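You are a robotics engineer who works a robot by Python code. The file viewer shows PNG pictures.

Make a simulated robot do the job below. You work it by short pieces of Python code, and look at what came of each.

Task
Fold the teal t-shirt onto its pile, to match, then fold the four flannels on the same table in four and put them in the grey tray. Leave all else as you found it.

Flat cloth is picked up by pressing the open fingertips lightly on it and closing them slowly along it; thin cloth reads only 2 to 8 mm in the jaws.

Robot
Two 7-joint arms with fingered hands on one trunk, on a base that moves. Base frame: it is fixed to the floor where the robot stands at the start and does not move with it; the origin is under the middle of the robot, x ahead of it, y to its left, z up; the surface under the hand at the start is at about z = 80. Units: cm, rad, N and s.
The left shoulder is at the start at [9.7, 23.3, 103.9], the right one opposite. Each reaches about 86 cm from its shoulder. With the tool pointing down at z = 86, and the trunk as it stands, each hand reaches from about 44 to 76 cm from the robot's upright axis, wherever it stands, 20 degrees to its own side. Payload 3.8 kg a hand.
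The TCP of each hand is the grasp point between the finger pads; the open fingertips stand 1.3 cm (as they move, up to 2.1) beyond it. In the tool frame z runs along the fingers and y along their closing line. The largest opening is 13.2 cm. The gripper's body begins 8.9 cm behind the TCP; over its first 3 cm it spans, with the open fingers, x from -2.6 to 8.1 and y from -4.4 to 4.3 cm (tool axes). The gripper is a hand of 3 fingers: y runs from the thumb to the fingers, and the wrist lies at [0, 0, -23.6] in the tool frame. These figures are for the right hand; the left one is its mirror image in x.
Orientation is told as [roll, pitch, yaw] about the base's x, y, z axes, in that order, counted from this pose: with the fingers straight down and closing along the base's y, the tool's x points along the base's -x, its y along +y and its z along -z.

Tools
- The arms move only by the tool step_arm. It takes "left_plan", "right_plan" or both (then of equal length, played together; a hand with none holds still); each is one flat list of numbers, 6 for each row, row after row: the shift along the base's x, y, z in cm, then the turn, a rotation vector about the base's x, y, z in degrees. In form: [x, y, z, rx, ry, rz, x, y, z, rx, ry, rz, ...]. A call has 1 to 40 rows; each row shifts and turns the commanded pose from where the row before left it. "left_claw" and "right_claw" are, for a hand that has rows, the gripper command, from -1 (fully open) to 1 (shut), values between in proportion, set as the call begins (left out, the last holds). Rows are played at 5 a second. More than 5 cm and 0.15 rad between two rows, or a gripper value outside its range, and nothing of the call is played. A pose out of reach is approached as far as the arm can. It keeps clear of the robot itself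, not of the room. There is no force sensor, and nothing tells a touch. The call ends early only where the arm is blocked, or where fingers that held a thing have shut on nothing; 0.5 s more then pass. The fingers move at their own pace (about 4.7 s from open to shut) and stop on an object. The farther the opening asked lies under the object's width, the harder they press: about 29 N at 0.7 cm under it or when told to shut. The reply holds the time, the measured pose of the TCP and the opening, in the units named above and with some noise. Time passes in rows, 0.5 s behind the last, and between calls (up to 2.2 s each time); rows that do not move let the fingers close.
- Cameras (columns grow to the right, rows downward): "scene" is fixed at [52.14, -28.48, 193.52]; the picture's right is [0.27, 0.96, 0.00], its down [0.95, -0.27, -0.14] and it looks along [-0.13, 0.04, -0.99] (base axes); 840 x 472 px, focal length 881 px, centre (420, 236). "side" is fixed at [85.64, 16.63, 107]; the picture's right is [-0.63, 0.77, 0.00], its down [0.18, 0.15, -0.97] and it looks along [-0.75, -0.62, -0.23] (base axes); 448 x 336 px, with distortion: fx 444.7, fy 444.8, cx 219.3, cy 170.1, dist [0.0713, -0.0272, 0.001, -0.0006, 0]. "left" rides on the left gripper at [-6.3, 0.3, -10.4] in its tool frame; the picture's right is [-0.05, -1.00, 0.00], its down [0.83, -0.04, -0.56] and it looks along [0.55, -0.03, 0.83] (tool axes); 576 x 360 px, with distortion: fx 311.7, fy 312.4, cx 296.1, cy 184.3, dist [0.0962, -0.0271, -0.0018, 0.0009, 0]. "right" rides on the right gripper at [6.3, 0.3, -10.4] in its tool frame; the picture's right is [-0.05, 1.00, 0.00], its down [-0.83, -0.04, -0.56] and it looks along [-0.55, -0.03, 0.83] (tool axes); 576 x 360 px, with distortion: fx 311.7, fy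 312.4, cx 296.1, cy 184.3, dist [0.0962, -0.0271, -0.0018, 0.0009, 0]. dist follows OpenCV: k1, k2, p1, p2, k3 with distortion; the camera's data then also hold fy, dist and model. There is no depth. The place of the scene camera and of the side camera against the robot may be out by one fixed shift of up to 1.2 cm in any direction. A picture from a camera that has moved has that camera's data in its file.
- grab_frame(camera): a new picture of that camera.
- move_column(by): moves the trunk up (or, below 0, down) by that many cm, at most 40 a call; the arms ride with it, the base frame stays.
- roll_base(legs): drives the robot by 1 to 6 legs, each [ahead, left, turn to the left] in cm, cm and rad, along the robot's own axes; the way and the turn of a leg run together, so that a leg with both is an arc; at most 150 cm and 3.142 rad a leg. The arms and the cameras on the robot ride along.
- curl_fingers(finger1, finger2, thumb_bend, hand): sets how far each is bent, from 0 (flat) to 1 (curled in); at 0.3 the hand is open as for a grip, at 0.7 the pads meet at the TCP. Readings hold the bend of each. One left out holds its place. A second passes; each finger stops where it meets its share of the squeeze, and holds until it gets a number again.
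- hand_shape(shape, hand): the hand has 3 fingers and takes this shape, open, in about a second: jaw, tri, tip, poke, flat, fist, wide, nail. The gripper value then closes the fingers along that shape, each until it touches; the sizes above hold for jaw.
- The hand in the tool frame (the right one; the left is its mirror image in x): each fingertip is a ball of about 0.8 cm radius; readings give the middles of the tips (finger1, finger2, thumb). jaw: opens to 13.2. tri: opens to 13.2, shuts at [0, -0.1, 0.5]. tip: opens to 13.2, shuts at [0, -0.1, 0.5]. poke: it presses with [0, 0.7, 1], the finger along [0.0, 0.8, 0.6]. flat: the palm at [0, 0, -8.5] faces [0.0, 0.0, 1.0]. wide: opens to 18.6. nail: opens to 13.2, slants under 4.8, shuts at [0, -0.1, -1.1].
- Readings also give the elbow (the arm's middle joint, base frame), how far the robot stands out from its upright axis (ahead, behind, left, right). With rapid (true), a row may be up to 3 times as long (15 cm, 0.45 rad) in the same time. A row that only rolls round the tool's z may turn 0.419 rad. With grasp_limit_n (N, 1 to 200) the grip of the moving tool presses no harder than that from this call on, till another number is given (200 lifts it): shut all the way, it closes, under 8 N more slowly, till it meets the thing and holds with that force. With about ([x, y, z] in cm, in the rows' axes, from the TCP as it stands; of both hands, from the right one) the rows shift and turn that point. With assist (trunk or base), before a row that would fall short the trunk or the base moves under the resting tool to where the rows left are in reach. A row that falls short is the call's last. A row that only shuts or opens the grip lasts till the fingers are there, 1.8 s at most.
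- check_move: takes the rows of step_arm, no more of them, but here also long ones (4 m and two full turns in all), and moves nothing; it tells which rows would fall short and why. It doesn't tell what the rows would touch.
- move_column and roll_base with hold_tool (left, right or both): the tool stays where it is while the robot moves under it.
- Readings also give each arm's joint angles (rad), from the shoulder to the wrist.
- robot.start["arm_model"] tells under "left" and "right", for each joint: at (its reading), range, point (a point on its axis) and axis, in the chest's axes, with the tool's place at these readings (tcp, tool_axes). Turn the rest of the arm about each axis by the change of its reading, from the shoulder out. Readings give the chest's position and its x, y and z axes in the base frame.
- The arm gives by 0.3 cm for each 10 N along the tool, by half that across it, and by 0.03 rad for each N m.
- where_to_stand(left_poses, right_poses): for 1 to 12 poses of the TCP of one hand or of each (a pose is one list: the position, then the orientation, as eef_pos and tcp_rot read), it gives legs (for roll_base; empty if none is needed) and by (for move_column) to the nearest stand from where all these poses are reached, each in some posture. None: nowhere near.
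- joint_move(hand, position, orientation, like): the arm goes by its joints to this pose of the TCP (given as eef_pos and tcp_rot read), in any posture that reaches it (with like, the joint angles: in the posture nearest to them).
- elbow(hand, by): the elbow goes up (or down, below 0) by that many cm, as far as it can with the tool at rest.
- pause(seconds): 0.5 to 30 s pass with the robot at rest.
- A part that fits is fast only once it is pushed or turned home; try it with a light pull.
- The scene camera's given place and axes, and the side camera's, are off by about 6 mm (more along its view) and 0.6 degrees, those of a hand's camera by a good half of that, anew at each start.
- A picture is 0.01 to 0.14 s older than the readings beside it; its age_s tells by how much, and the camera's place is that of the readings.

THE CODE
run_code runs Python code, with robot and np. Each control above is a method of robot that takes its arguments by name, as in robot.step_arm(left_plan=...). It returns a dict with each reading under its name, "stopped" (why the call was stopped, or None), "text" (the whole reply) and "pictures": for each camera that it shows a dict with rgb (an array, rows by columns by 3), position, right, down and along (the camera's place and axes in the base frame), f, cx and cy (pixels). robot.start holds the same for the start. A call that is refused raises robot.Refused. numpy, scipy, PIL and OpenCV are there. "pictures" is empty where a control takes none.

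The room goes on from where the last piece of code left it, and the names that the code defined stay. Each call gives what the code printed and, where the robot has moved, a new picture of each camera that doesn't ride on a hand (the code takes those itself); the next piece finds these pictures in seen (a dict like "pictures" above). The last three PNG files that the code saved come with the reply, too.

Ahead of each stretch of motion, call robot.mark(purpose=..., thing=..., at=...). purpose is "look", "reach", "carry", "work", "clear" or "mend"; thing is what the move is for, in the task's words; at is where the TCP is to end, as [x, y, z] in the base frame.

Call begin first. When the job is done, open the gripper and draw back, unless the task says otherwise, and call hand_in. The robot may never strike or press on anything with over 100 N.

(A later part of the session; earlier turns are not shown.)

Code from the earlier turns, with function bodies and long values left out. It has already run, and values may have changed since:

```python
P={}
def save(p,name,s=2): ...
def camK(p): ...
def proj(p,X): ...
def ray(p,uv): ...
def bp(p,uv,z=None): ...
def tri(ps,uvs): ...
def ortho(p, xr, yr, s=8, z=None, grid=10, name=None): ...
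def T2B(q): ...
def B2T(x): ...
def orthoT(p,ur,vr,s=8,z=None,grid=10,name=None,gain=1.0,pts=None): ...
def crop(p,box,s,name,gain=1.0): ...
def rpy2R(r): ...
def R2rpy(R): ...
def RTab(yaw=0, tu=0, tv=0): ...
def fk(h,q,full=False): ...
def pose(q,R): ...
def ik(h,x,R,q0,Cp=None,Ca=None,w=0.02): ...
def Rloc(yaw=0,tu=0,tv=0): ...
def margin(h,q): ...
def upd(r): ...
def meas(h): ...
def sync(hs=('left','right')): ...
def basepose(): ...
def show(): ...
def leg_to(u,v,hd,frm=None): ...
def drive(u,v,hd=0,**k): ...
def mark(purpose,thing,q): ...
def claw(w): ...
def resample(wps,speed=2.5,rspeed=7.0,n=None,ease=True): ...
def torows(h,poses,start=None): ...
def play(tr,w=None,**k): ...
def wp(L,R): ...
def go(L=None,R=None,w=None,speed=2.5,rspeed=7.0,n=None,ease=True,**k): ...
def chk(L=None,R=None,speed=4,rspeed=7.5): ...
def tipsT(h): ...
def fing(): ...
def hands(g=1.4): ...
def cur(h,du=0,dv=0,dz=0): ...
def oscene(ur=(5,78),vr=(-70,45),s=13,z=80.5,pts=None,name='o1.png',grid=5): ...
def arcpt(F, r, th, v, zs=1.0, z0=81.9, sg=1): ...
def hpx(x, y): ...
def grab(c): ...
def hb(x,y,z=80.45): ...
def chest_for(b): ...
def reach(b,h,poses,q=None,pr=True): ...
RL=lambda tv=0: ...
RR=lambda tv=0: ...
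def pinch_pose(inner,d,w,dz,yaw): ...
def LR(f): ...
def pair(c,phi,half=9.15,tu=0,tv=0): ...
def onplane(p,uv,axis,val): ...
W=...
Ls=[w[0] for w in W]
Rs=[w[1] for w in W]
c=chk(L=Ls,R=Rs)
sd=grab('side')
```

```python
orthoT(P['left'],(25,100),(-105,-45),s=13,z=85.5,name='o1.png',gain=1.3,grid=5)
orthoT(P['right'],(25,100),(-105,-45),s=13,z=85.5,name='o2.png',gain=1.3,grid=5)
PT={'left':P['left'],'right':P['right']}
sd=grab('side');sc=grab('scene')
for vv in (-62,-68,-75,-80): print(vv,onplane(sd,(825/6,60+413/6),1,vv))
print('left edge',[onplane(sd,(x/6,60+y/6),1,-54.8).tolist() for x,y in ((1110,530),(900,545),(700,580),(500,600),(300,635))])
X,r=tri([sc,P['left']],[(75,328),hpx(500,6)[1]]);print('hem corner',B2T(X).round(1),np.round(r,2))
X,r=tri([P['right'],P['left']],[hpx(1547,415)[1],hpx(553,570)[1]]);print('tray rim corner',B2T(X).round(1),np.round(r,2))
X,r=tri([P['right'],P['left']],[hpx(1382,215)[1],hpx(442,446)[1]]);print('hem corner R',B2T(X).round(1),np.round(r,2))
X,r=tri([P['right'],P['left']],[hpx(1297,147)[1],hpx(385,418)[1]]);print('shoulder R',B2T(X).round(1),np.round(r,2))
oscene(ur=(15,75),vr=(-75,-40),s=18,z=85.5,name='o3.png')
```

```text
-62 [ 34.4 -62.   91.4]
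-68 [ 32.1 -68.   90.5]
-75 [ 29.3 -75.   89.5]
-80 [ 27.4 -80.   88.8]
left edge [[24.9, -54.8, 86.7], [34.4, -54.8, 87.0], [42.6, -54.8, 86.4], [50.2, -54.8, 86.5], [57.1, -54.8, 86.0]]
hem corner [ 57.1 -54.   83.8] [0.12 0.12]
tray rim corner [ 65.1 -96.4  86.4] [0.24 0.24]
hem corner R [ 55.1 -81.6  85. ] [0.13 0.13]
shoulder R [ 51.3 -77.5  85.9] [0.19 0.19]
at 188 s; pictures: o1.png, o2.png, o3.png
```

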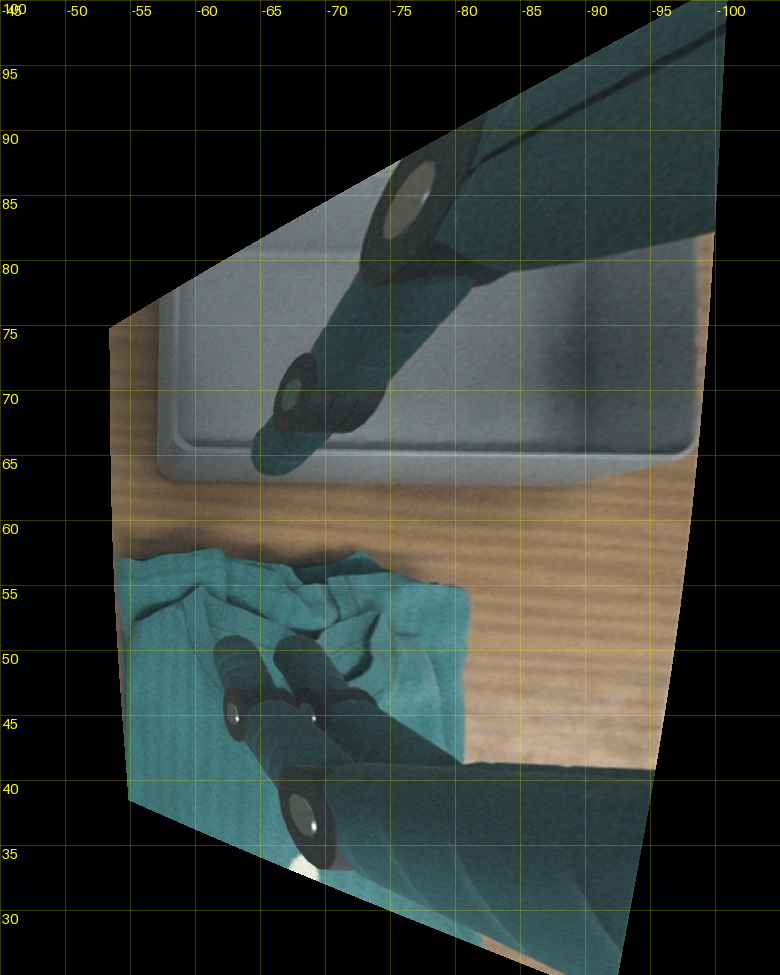

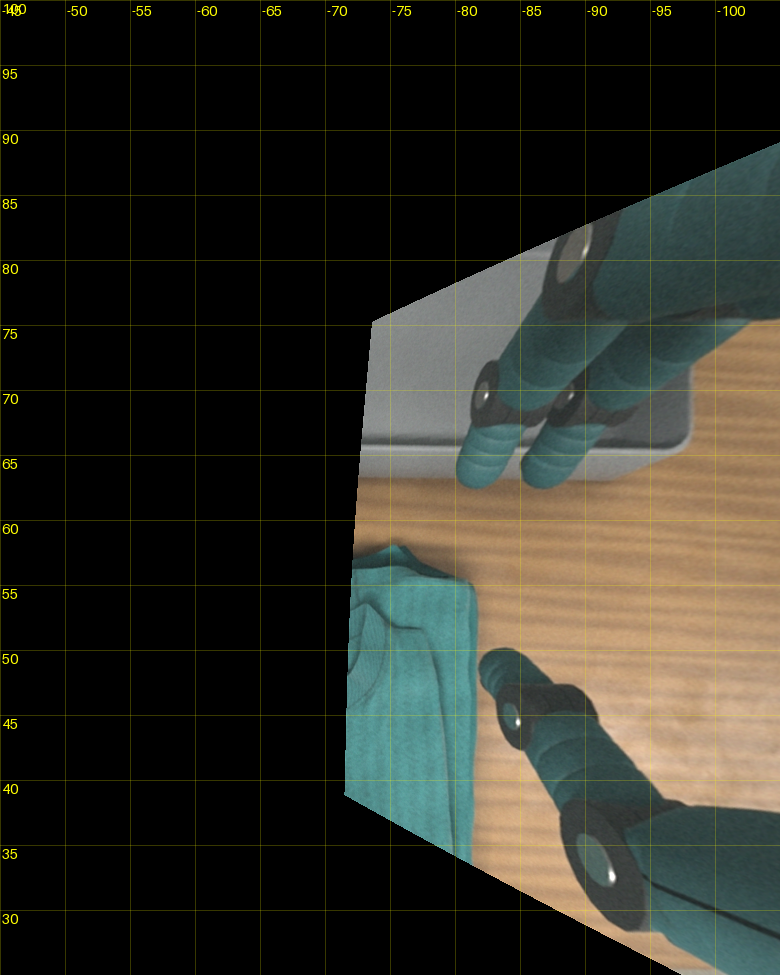

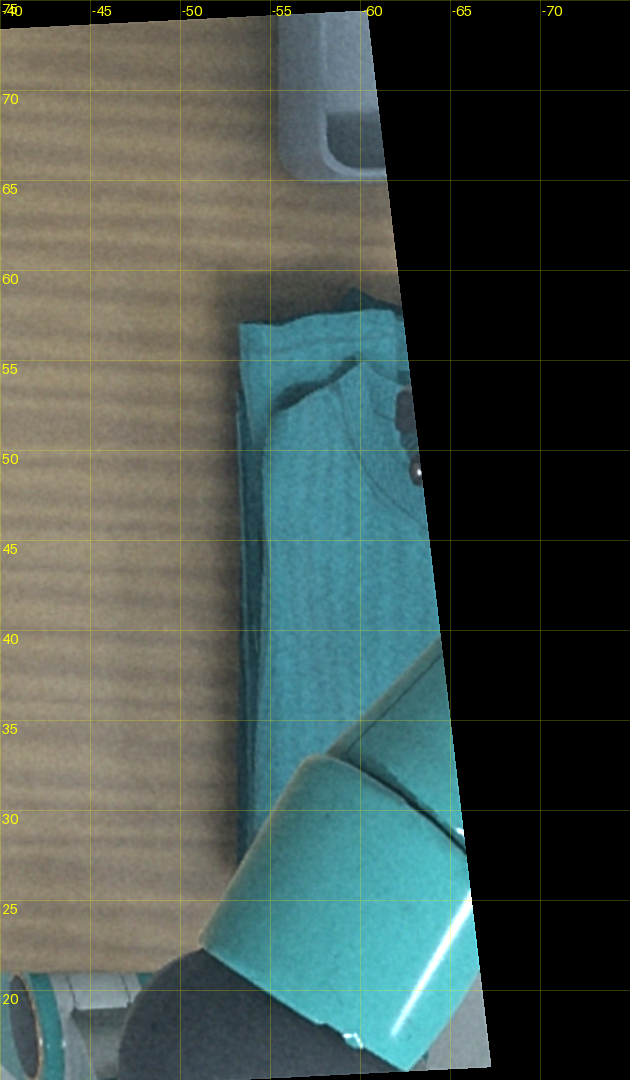

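```python
Rl=RTab(90);Rr_=RTab(270)
mark('work','teal t-shirt: smooth the top layer',(45,-59,86.5))
r=go(L=[((45,-58.8,92),Rl),((42,-59,88),Rl),((42,-59,86.5),Rl),((44.8,-59,86.45),Rl)],R=[((45,-75.8,92),Rr_),((42,-75,88),Rr_),((42,-75,86.5),Rr_),((45.3,-75.8,86.45),Rr_)],speed=1.3)
show();hands()
sd=grab('side');crop(sd,(0,60,260,220),6,'c1.png',1.5)
```

```text
left [ 44.71 -58.99  86.48] cmd [ 44.8  -59.    86.45] z [ 0. -0. -1.] y [-1.  0. -0.] w 5.55 q [ 1.77  0.74 -1.72  1.59 -1.44  1.15  1.17]
right [ 45.37 -75.91  86.5 ] cmd [ 45.3  -75.8   86.45] z [ 0. -0. -1.] y [ 1. -0.  0.] w 5.52 q [ 1.55  0.73 -1.4   1.56 -1.64  1.39 -1.98]
base [ -3.4 -67.6   0.3] t 193.0 chest [-25.45, -62.64, 117.29]
at 194 s; pictures: scene, side, hands.png, c1.png
```

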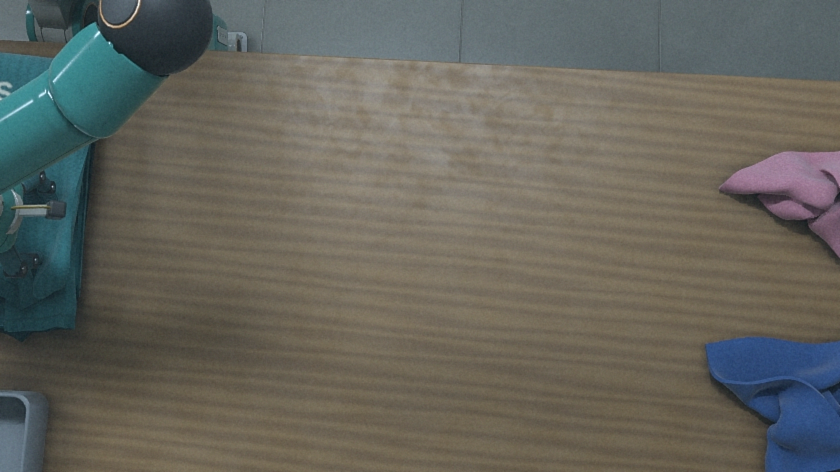

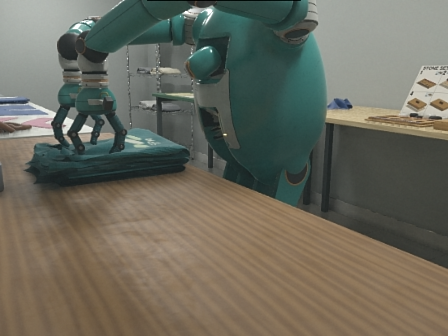

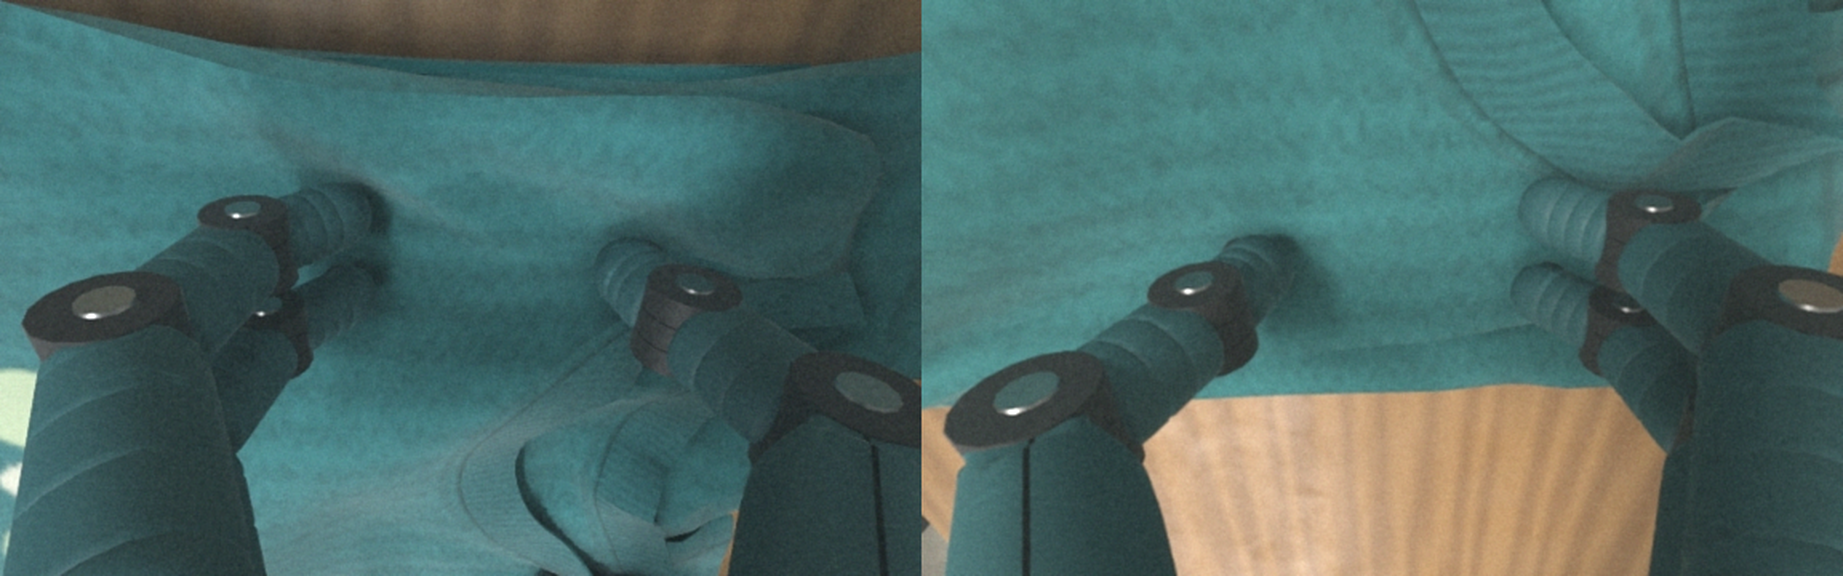

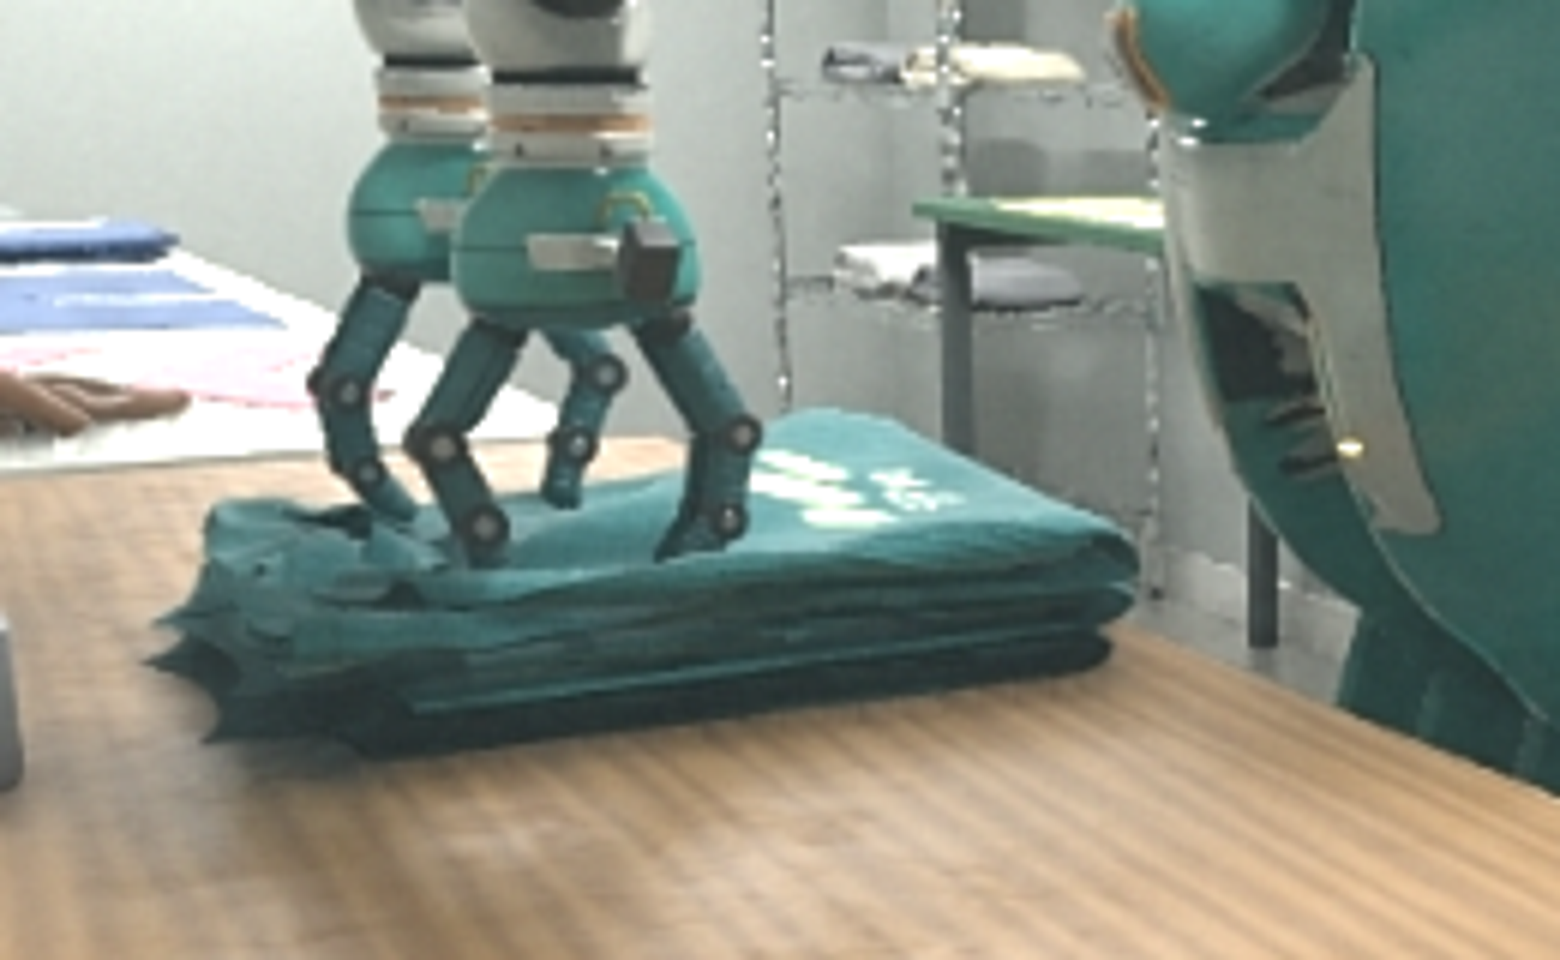

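```python
r=go(L=[(44.9,-59,85.5),(47.0,-59,85.45)],R=[(45.4,-75.8,85.5),(47.9,-76.3,85.45)],speed=0.7)
show();hands()
sd=grab('side');crop(sd,(0,60,260,220),6,'c1.png',1.5)
```

```text
left [ 46.53 -59.1   86.03] cmd [ 47.   -59.    85.45] z [-0.01 -0.   -1.  ] y [-1.    0.    0.01] w 5.61 q [ 1.74  0.7  -1.7   1.47 -1.41  1.18  1.08]
right [ 47.58 -76.25  85.78] cmd [ 47.9  -76.3   85.45] z [ 0.  0. -1.] y [1. 0. 0.] w 5.37 q [ 1.54  0.7  -1.39  1.44 -1.63  1.38 -2.07]
base [ -3.4 -67.6   0.3] t 198.7 chest [-25.66, -62.57, 117.31]
at 200 s; pictures: scene, side, hands.png, c1.png
```

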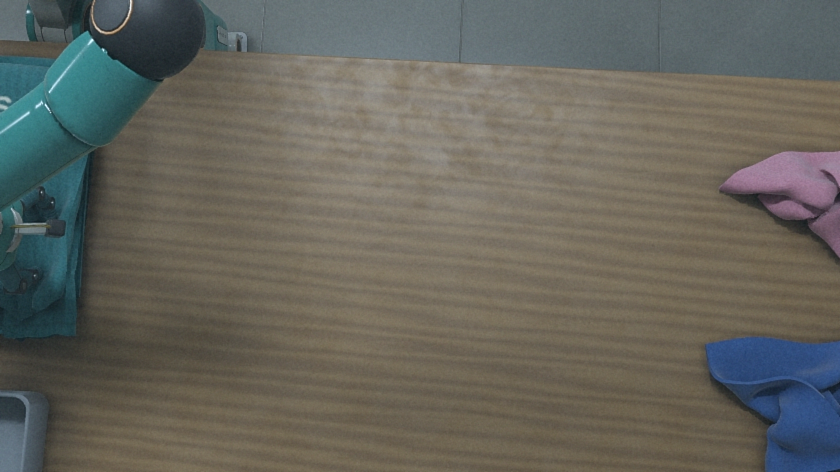

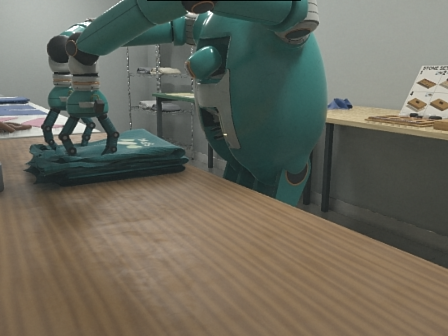

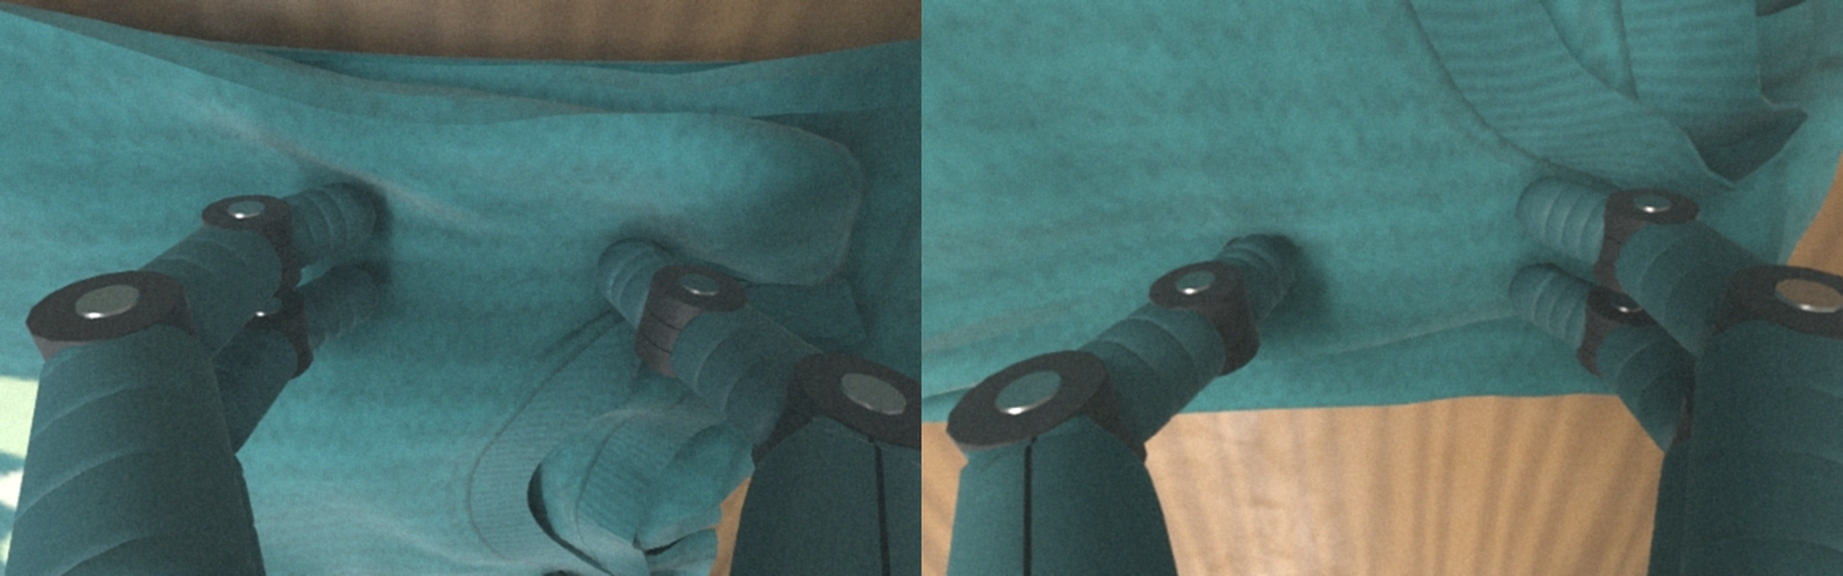

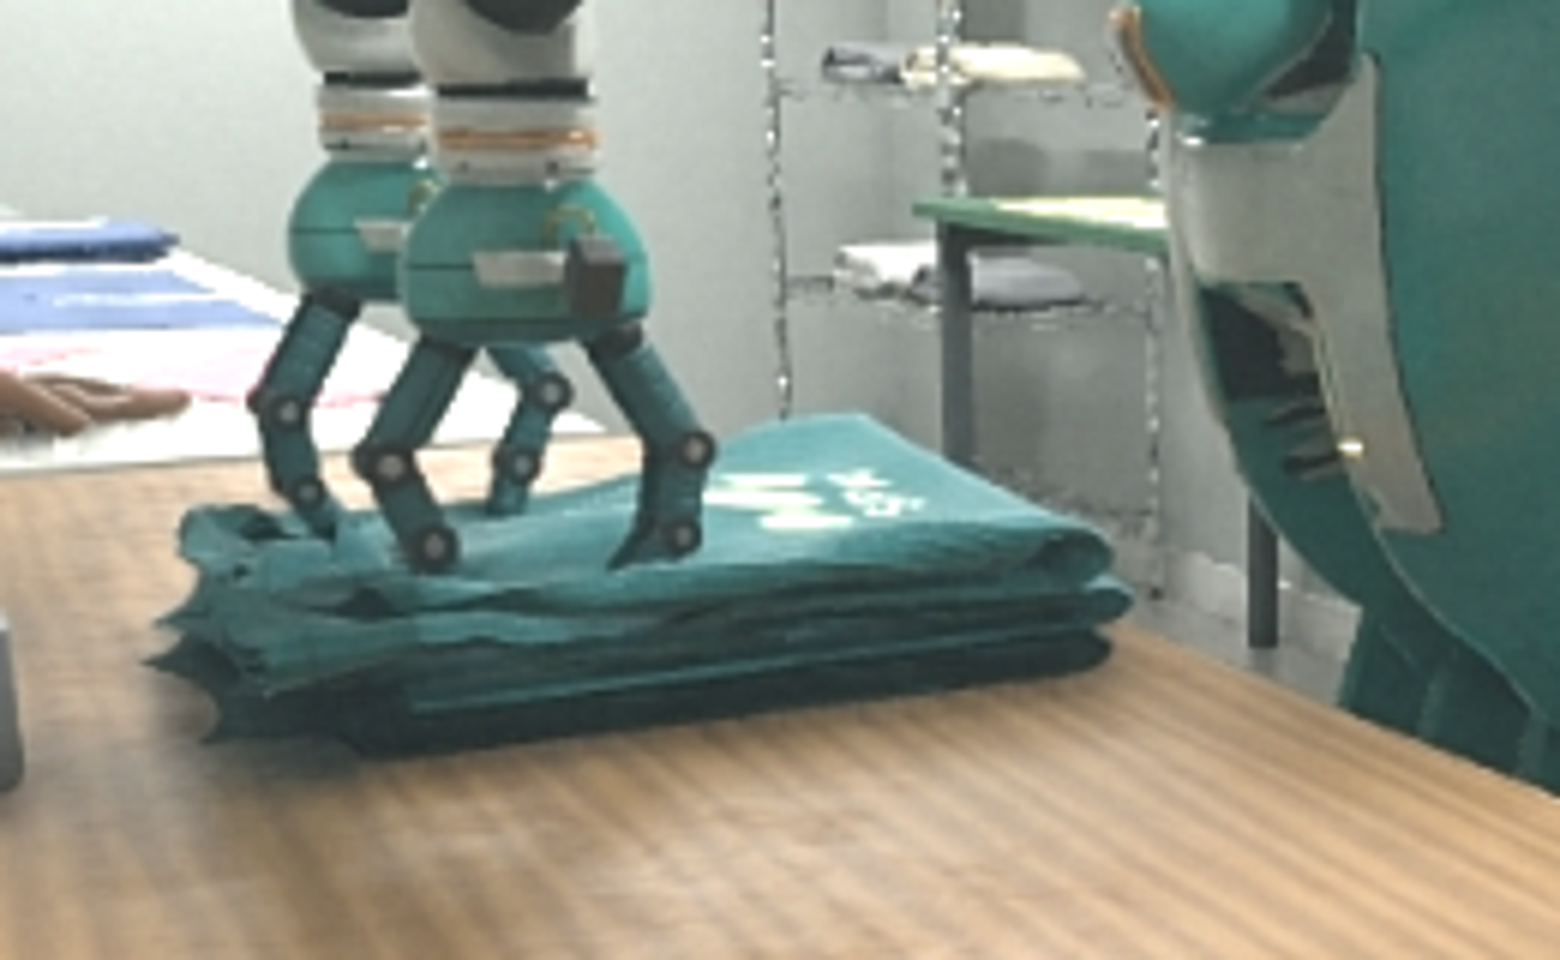

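```python
mark('work','teal t-shirt: pat the fold flat',(29,-60,86.5))
Ls=[(46.8,-59,88.5),(40,-59.5,92),(31,-60.5,92.3),(29.6,-60.5,89.5),(29.6,-60.5,86.55),(28.8,-60.5,86.5)]
Rs=[(47.7,-76.3,88.5),(40,-76.5,92.3),(31,-77,93),(29.6,-77,90),(29.6,-77,86.55),(28.8,-77,86.5)]
c=chk(L=Ls,R=Rs)
if c['text'].startswith('every row'):
    r=go(L=Ls,R=Rs,speed=1.5)
    show();sd=grab('side');crop(sd,(0,60,260,220),6,'c0.png',1.5)
    mark('clear','teal t-shirt',(36,-56,102))
    r=go(L=[(28.8,-60.5,90),((36,-56,102),RTab(90))],R=[(28.8,-77,90),((36,-80,102),RTab(230))],speed=2.2)
show();hands()
sd=grab('side');crop(sd,(0,60,260,220),6,'c1.png',1.5)
```

```text
every row is in reach
left fingertips at the last pose, as now bent (base frame): [[4.9, -64.2, 86.0], [4.1, -66.5, 86.0], [11.4, -67.7, 86.1]]
right fingertips at the last pose, as now bent (base frame): [[6.4, -82.3, 86.1], [5.6, -84.6, 86.0], [-0.9, -81.1, 86.2]]
left [ 28.8  -60.56  86.58] cmd [ 28.8 -60.5  86.5] z [-0. -0. -1.] y [-1.  0. -0.] w 5.49 q [ 1.84  0.78 -1.79  2.17 -1.66  1.09  1.75]
right [ 28.84 -77.12  86.5 ] cmd [ 28.8 -77.   86.5] z [ 0. -0. -1.] y [1. 0. 0.] w 5.49 q [ 1.49  0.89 -1.43  2.23 -1.78  1.4  -1.47]
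base [ -3.4 -67.6   0.3] t 205.3 chest [-25.42, -62.65, 117.28]
left [ 35.98 -56.01 102.06] cmd [ 36. -56. 102.] z [-0. -0. -1.] y [-1.  0.  0.] w 5.55 q [ 2.03  1.05 -1.6   2.01 -1.24  1.34  1.31]
right [ 36.04 -80.1  102.07] cmd [ 36. -80. 102.] z [-0.  0. -1.] y [ 0.76 -0.65 -0.  ] w 5.49 q [ 1.73  1.05 -1.23  2.02 -1.36  1.58 -1.08]
base [ -3.4 -67.6   0.3] t 208.2 chest [-25.43, -62.64, 117.29]
at 208 s; pictures: scene, side, c0.png, hands.png, c1.png
```

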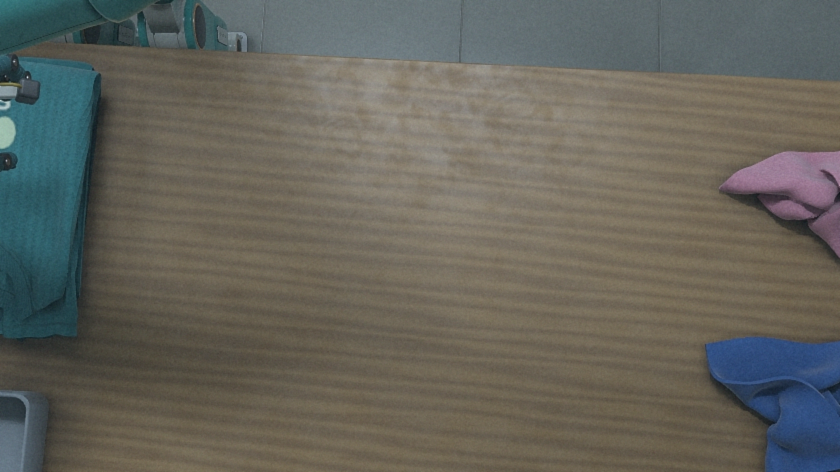

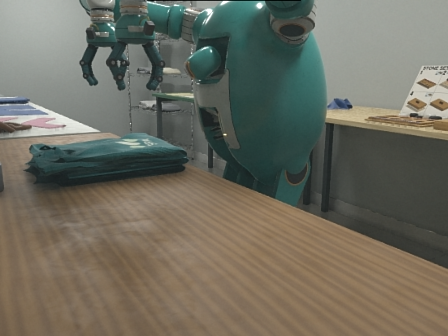

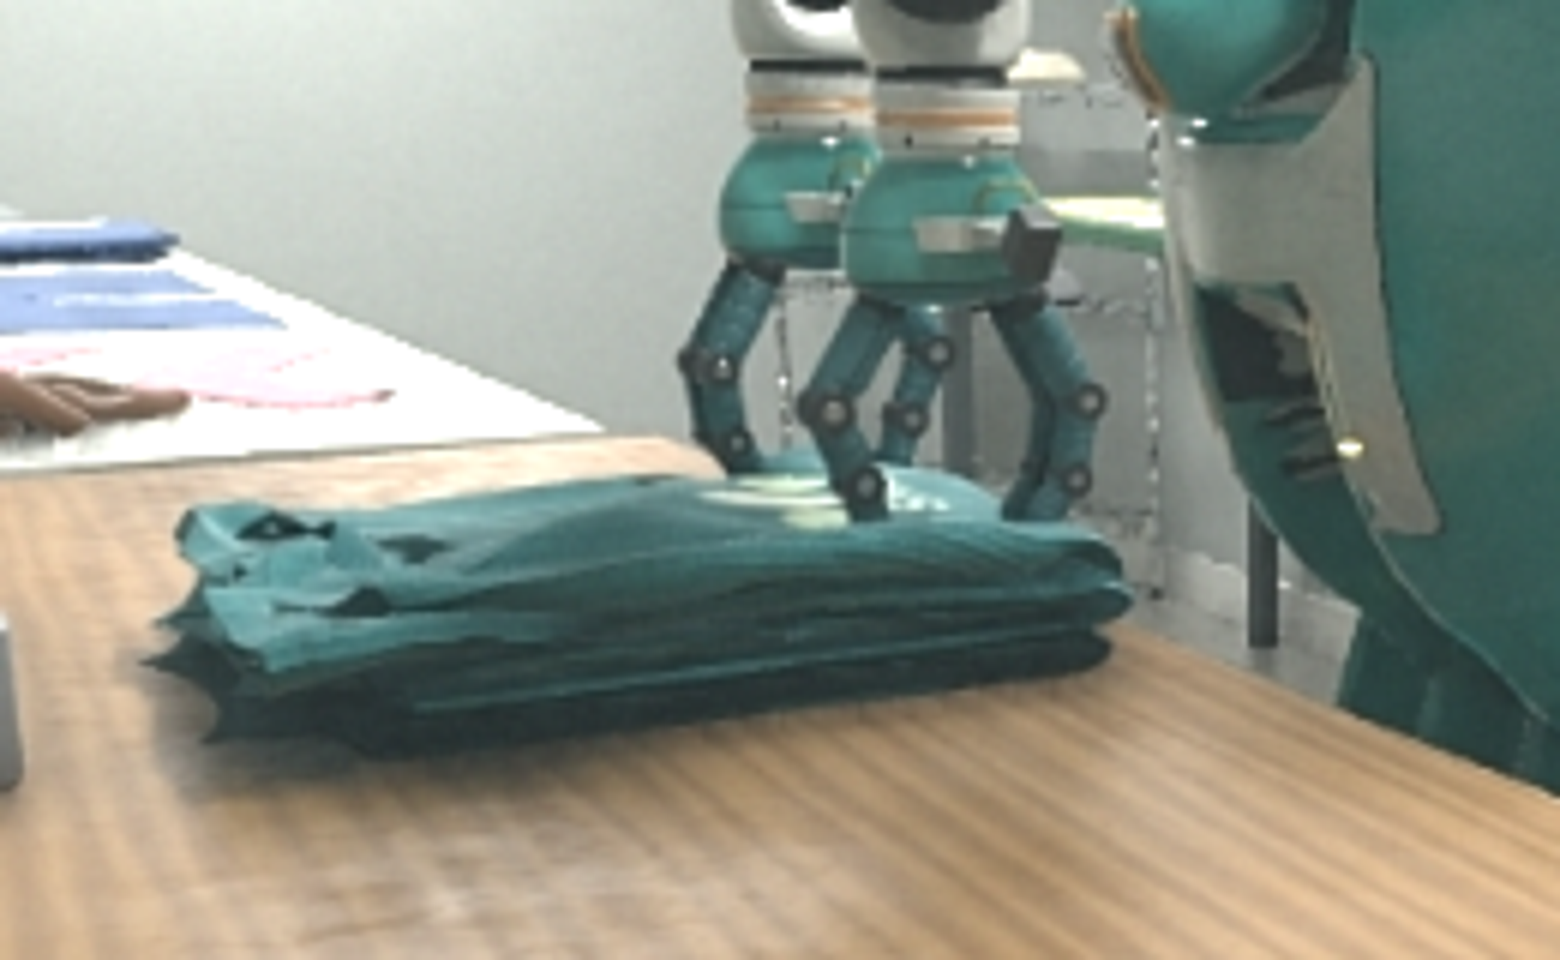

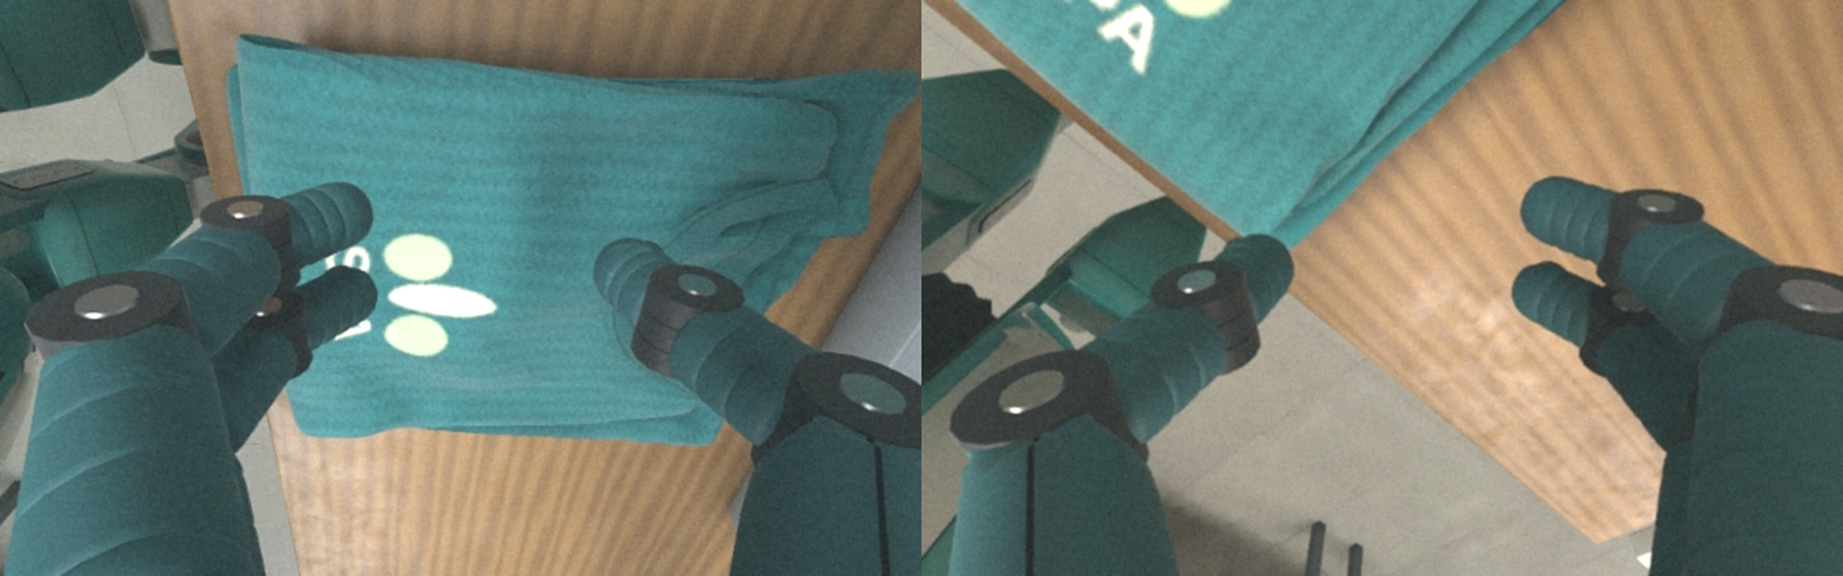

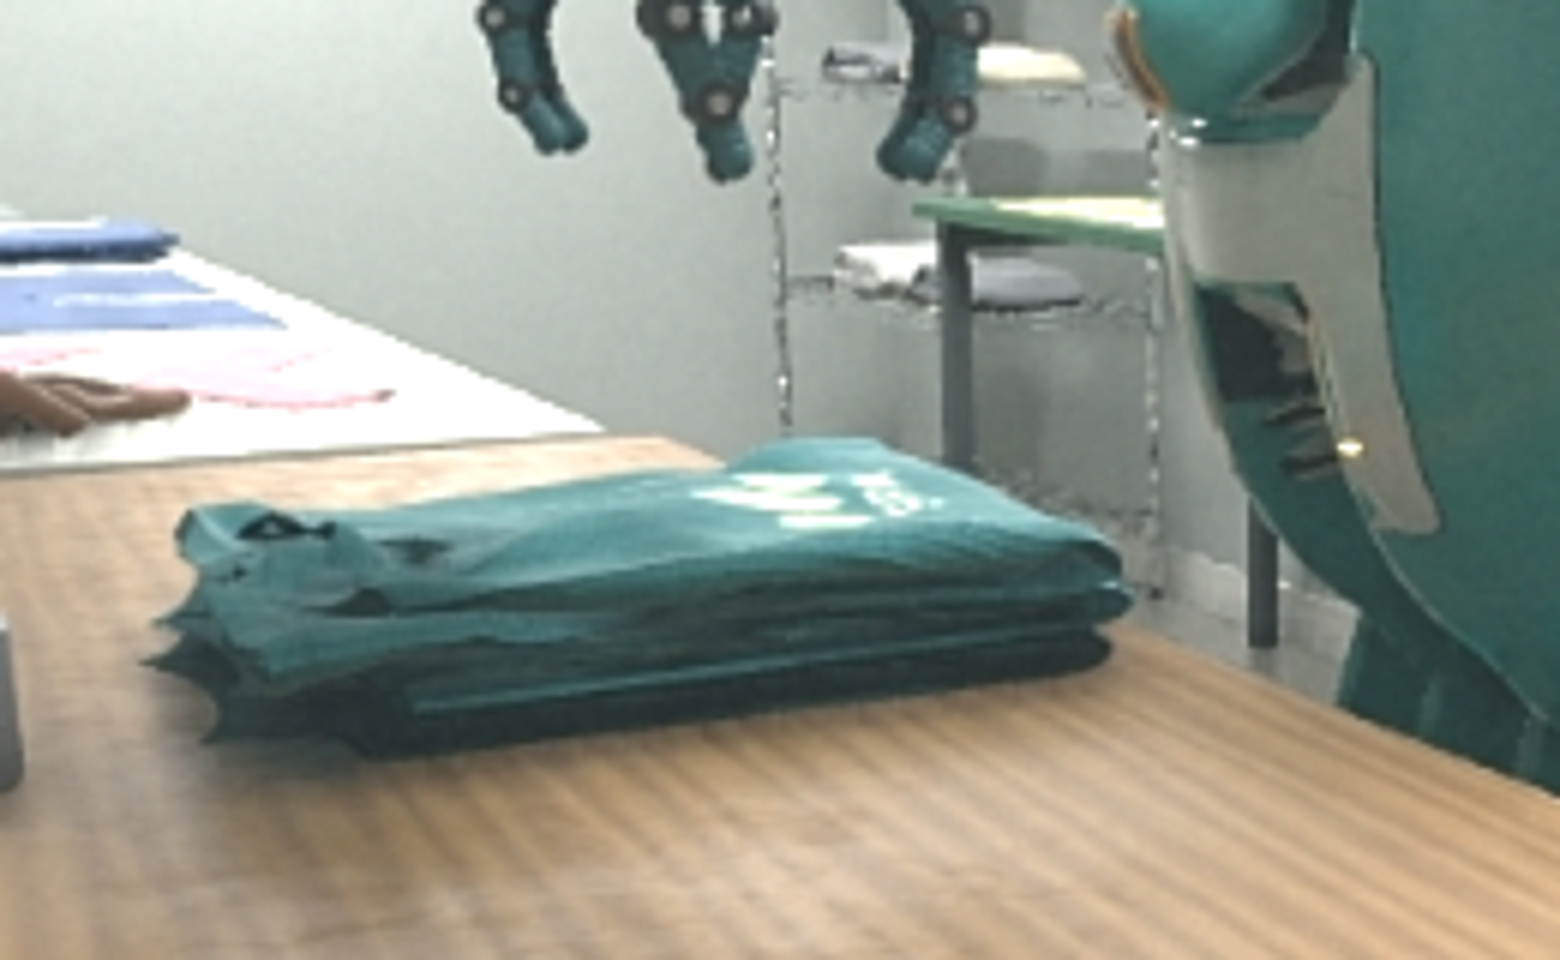

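```python
pile_pts=[(23.2,-55.3),(23.4,-81.3),(54.4,-53.9),(54.4,-81),(58,-60.2),(57.5,-74.7)]
orthoT([P['left'],P['right']],(15,70),(-95,-45),s=18,z=85.5,name='o1.png',gain=1.3,grid=5,pts=pile_pts)
oscene(ur=(15,70),vr=(-75,-45),s=18,z=85,name='o3.png',pts=pile_pts)
```

```text
at 208 s; pictures: o1.png, o3.png
```

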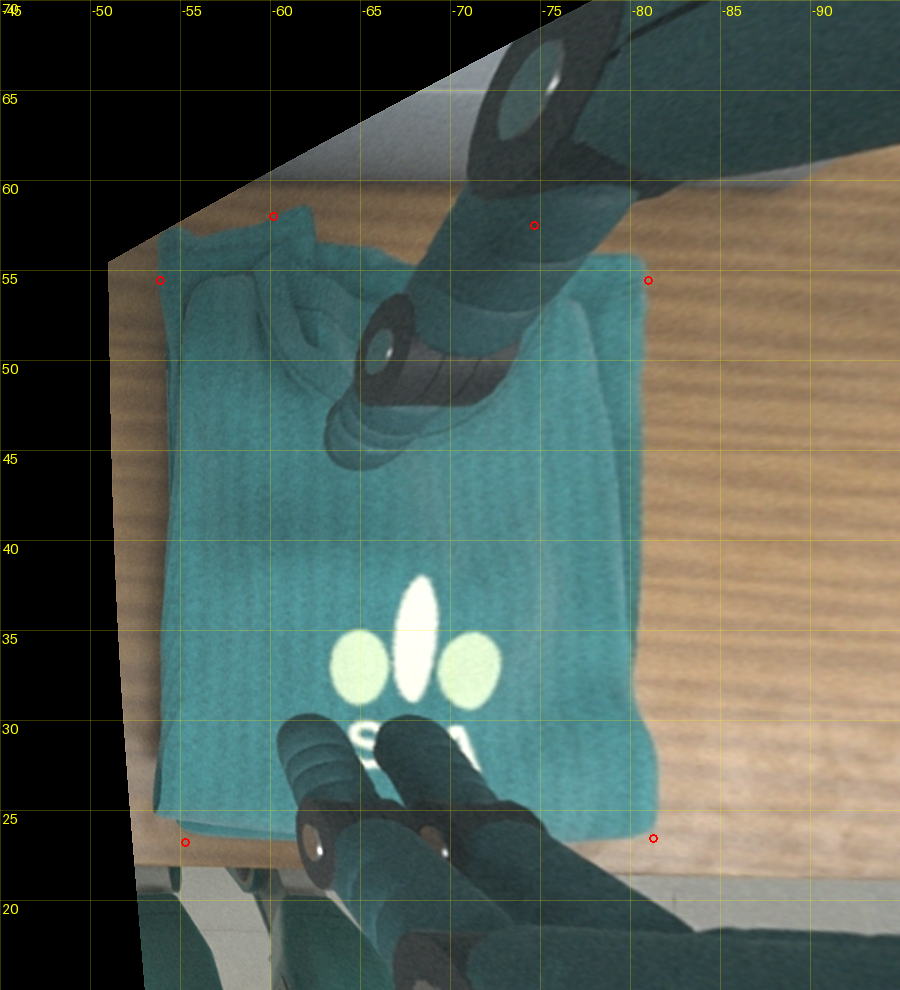

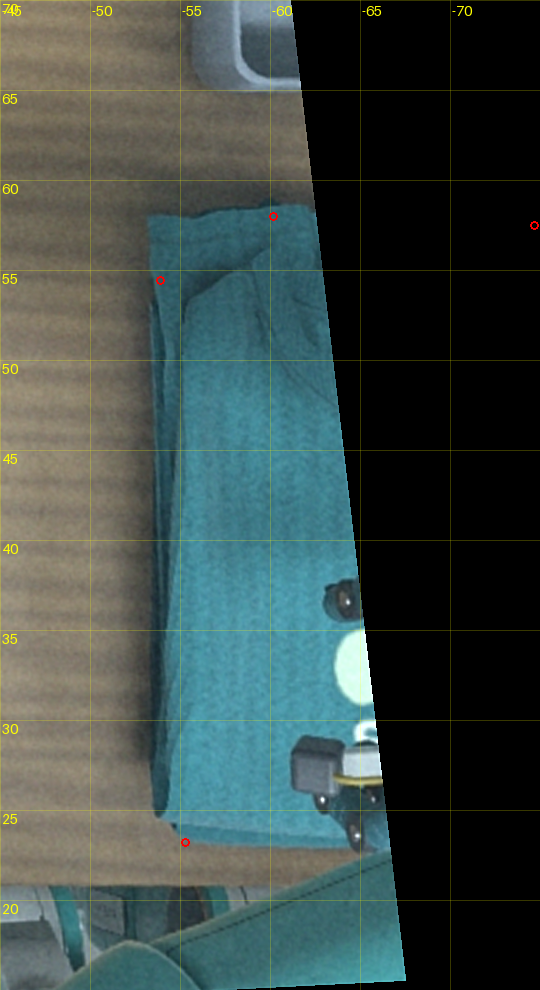

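```python
mark('reach','flannels',(40,40,108))
r=drive(-4,12,0)
Ls=[((42,38,108),RTab(0)),((45,42,110),RTab(-40))];Rs=[((40,4,106),RTab(160)),((42,8,108),RTab(110))]
c=chk(L=Ls,R=Rs)
if c['text'].startswith('every row'):
    r=go(L=Ls,R=Rs,speed=3,rspeed=8,w=3.0)
show();hands()
PF={'left':P['left'],'right':P['right']}
orthoT([P['left']],(10,100),(15,110),s=11,z=81.5,name='o1.png',gain=1.3)
orthoT([P['right']],(10,100),(15,110),s=11,z=81.5,name='o2.png',gain=1.3)
```

```text
every row is in reach
left fingertips at the last pose, as now bent (base frame): [[59.7, 26.1, 109.5], [58.5, 28.2, 109.5], [52.9, 23.3, 109.6]]
right fingertips at the last pose, as now bent (base frame): [[38.7, -7.2, 107.5], [38.6, -4.8, 107.5], [46.0, -5.9, 107.6]]
left [ 44.97  41.92 110.02] cmd [ 45.  42. 110.] z [ 0. -0. -1.] y [ 0.65  0.76 -0.  ] w 3.06 q [ 1.88  1.33 -1.39  1.6  -1.25  1.68 -1.57]
right [ 41.99   7.9  108.02] cmd [ 42.   8. 108.] z [ 0. -0. -1.] y [-0.94 -0.34  0.  ] w 3.06 q [ 2.    0.78 -1.38  1.58 -1.23  1.59  0.87]
base [-3.6 12.6 -0.5] t 220.3 chest [-0.06, 13.13, 117.31]
at 220 s; pictures: scene, side, hands.png, o1.png, o2.png
```

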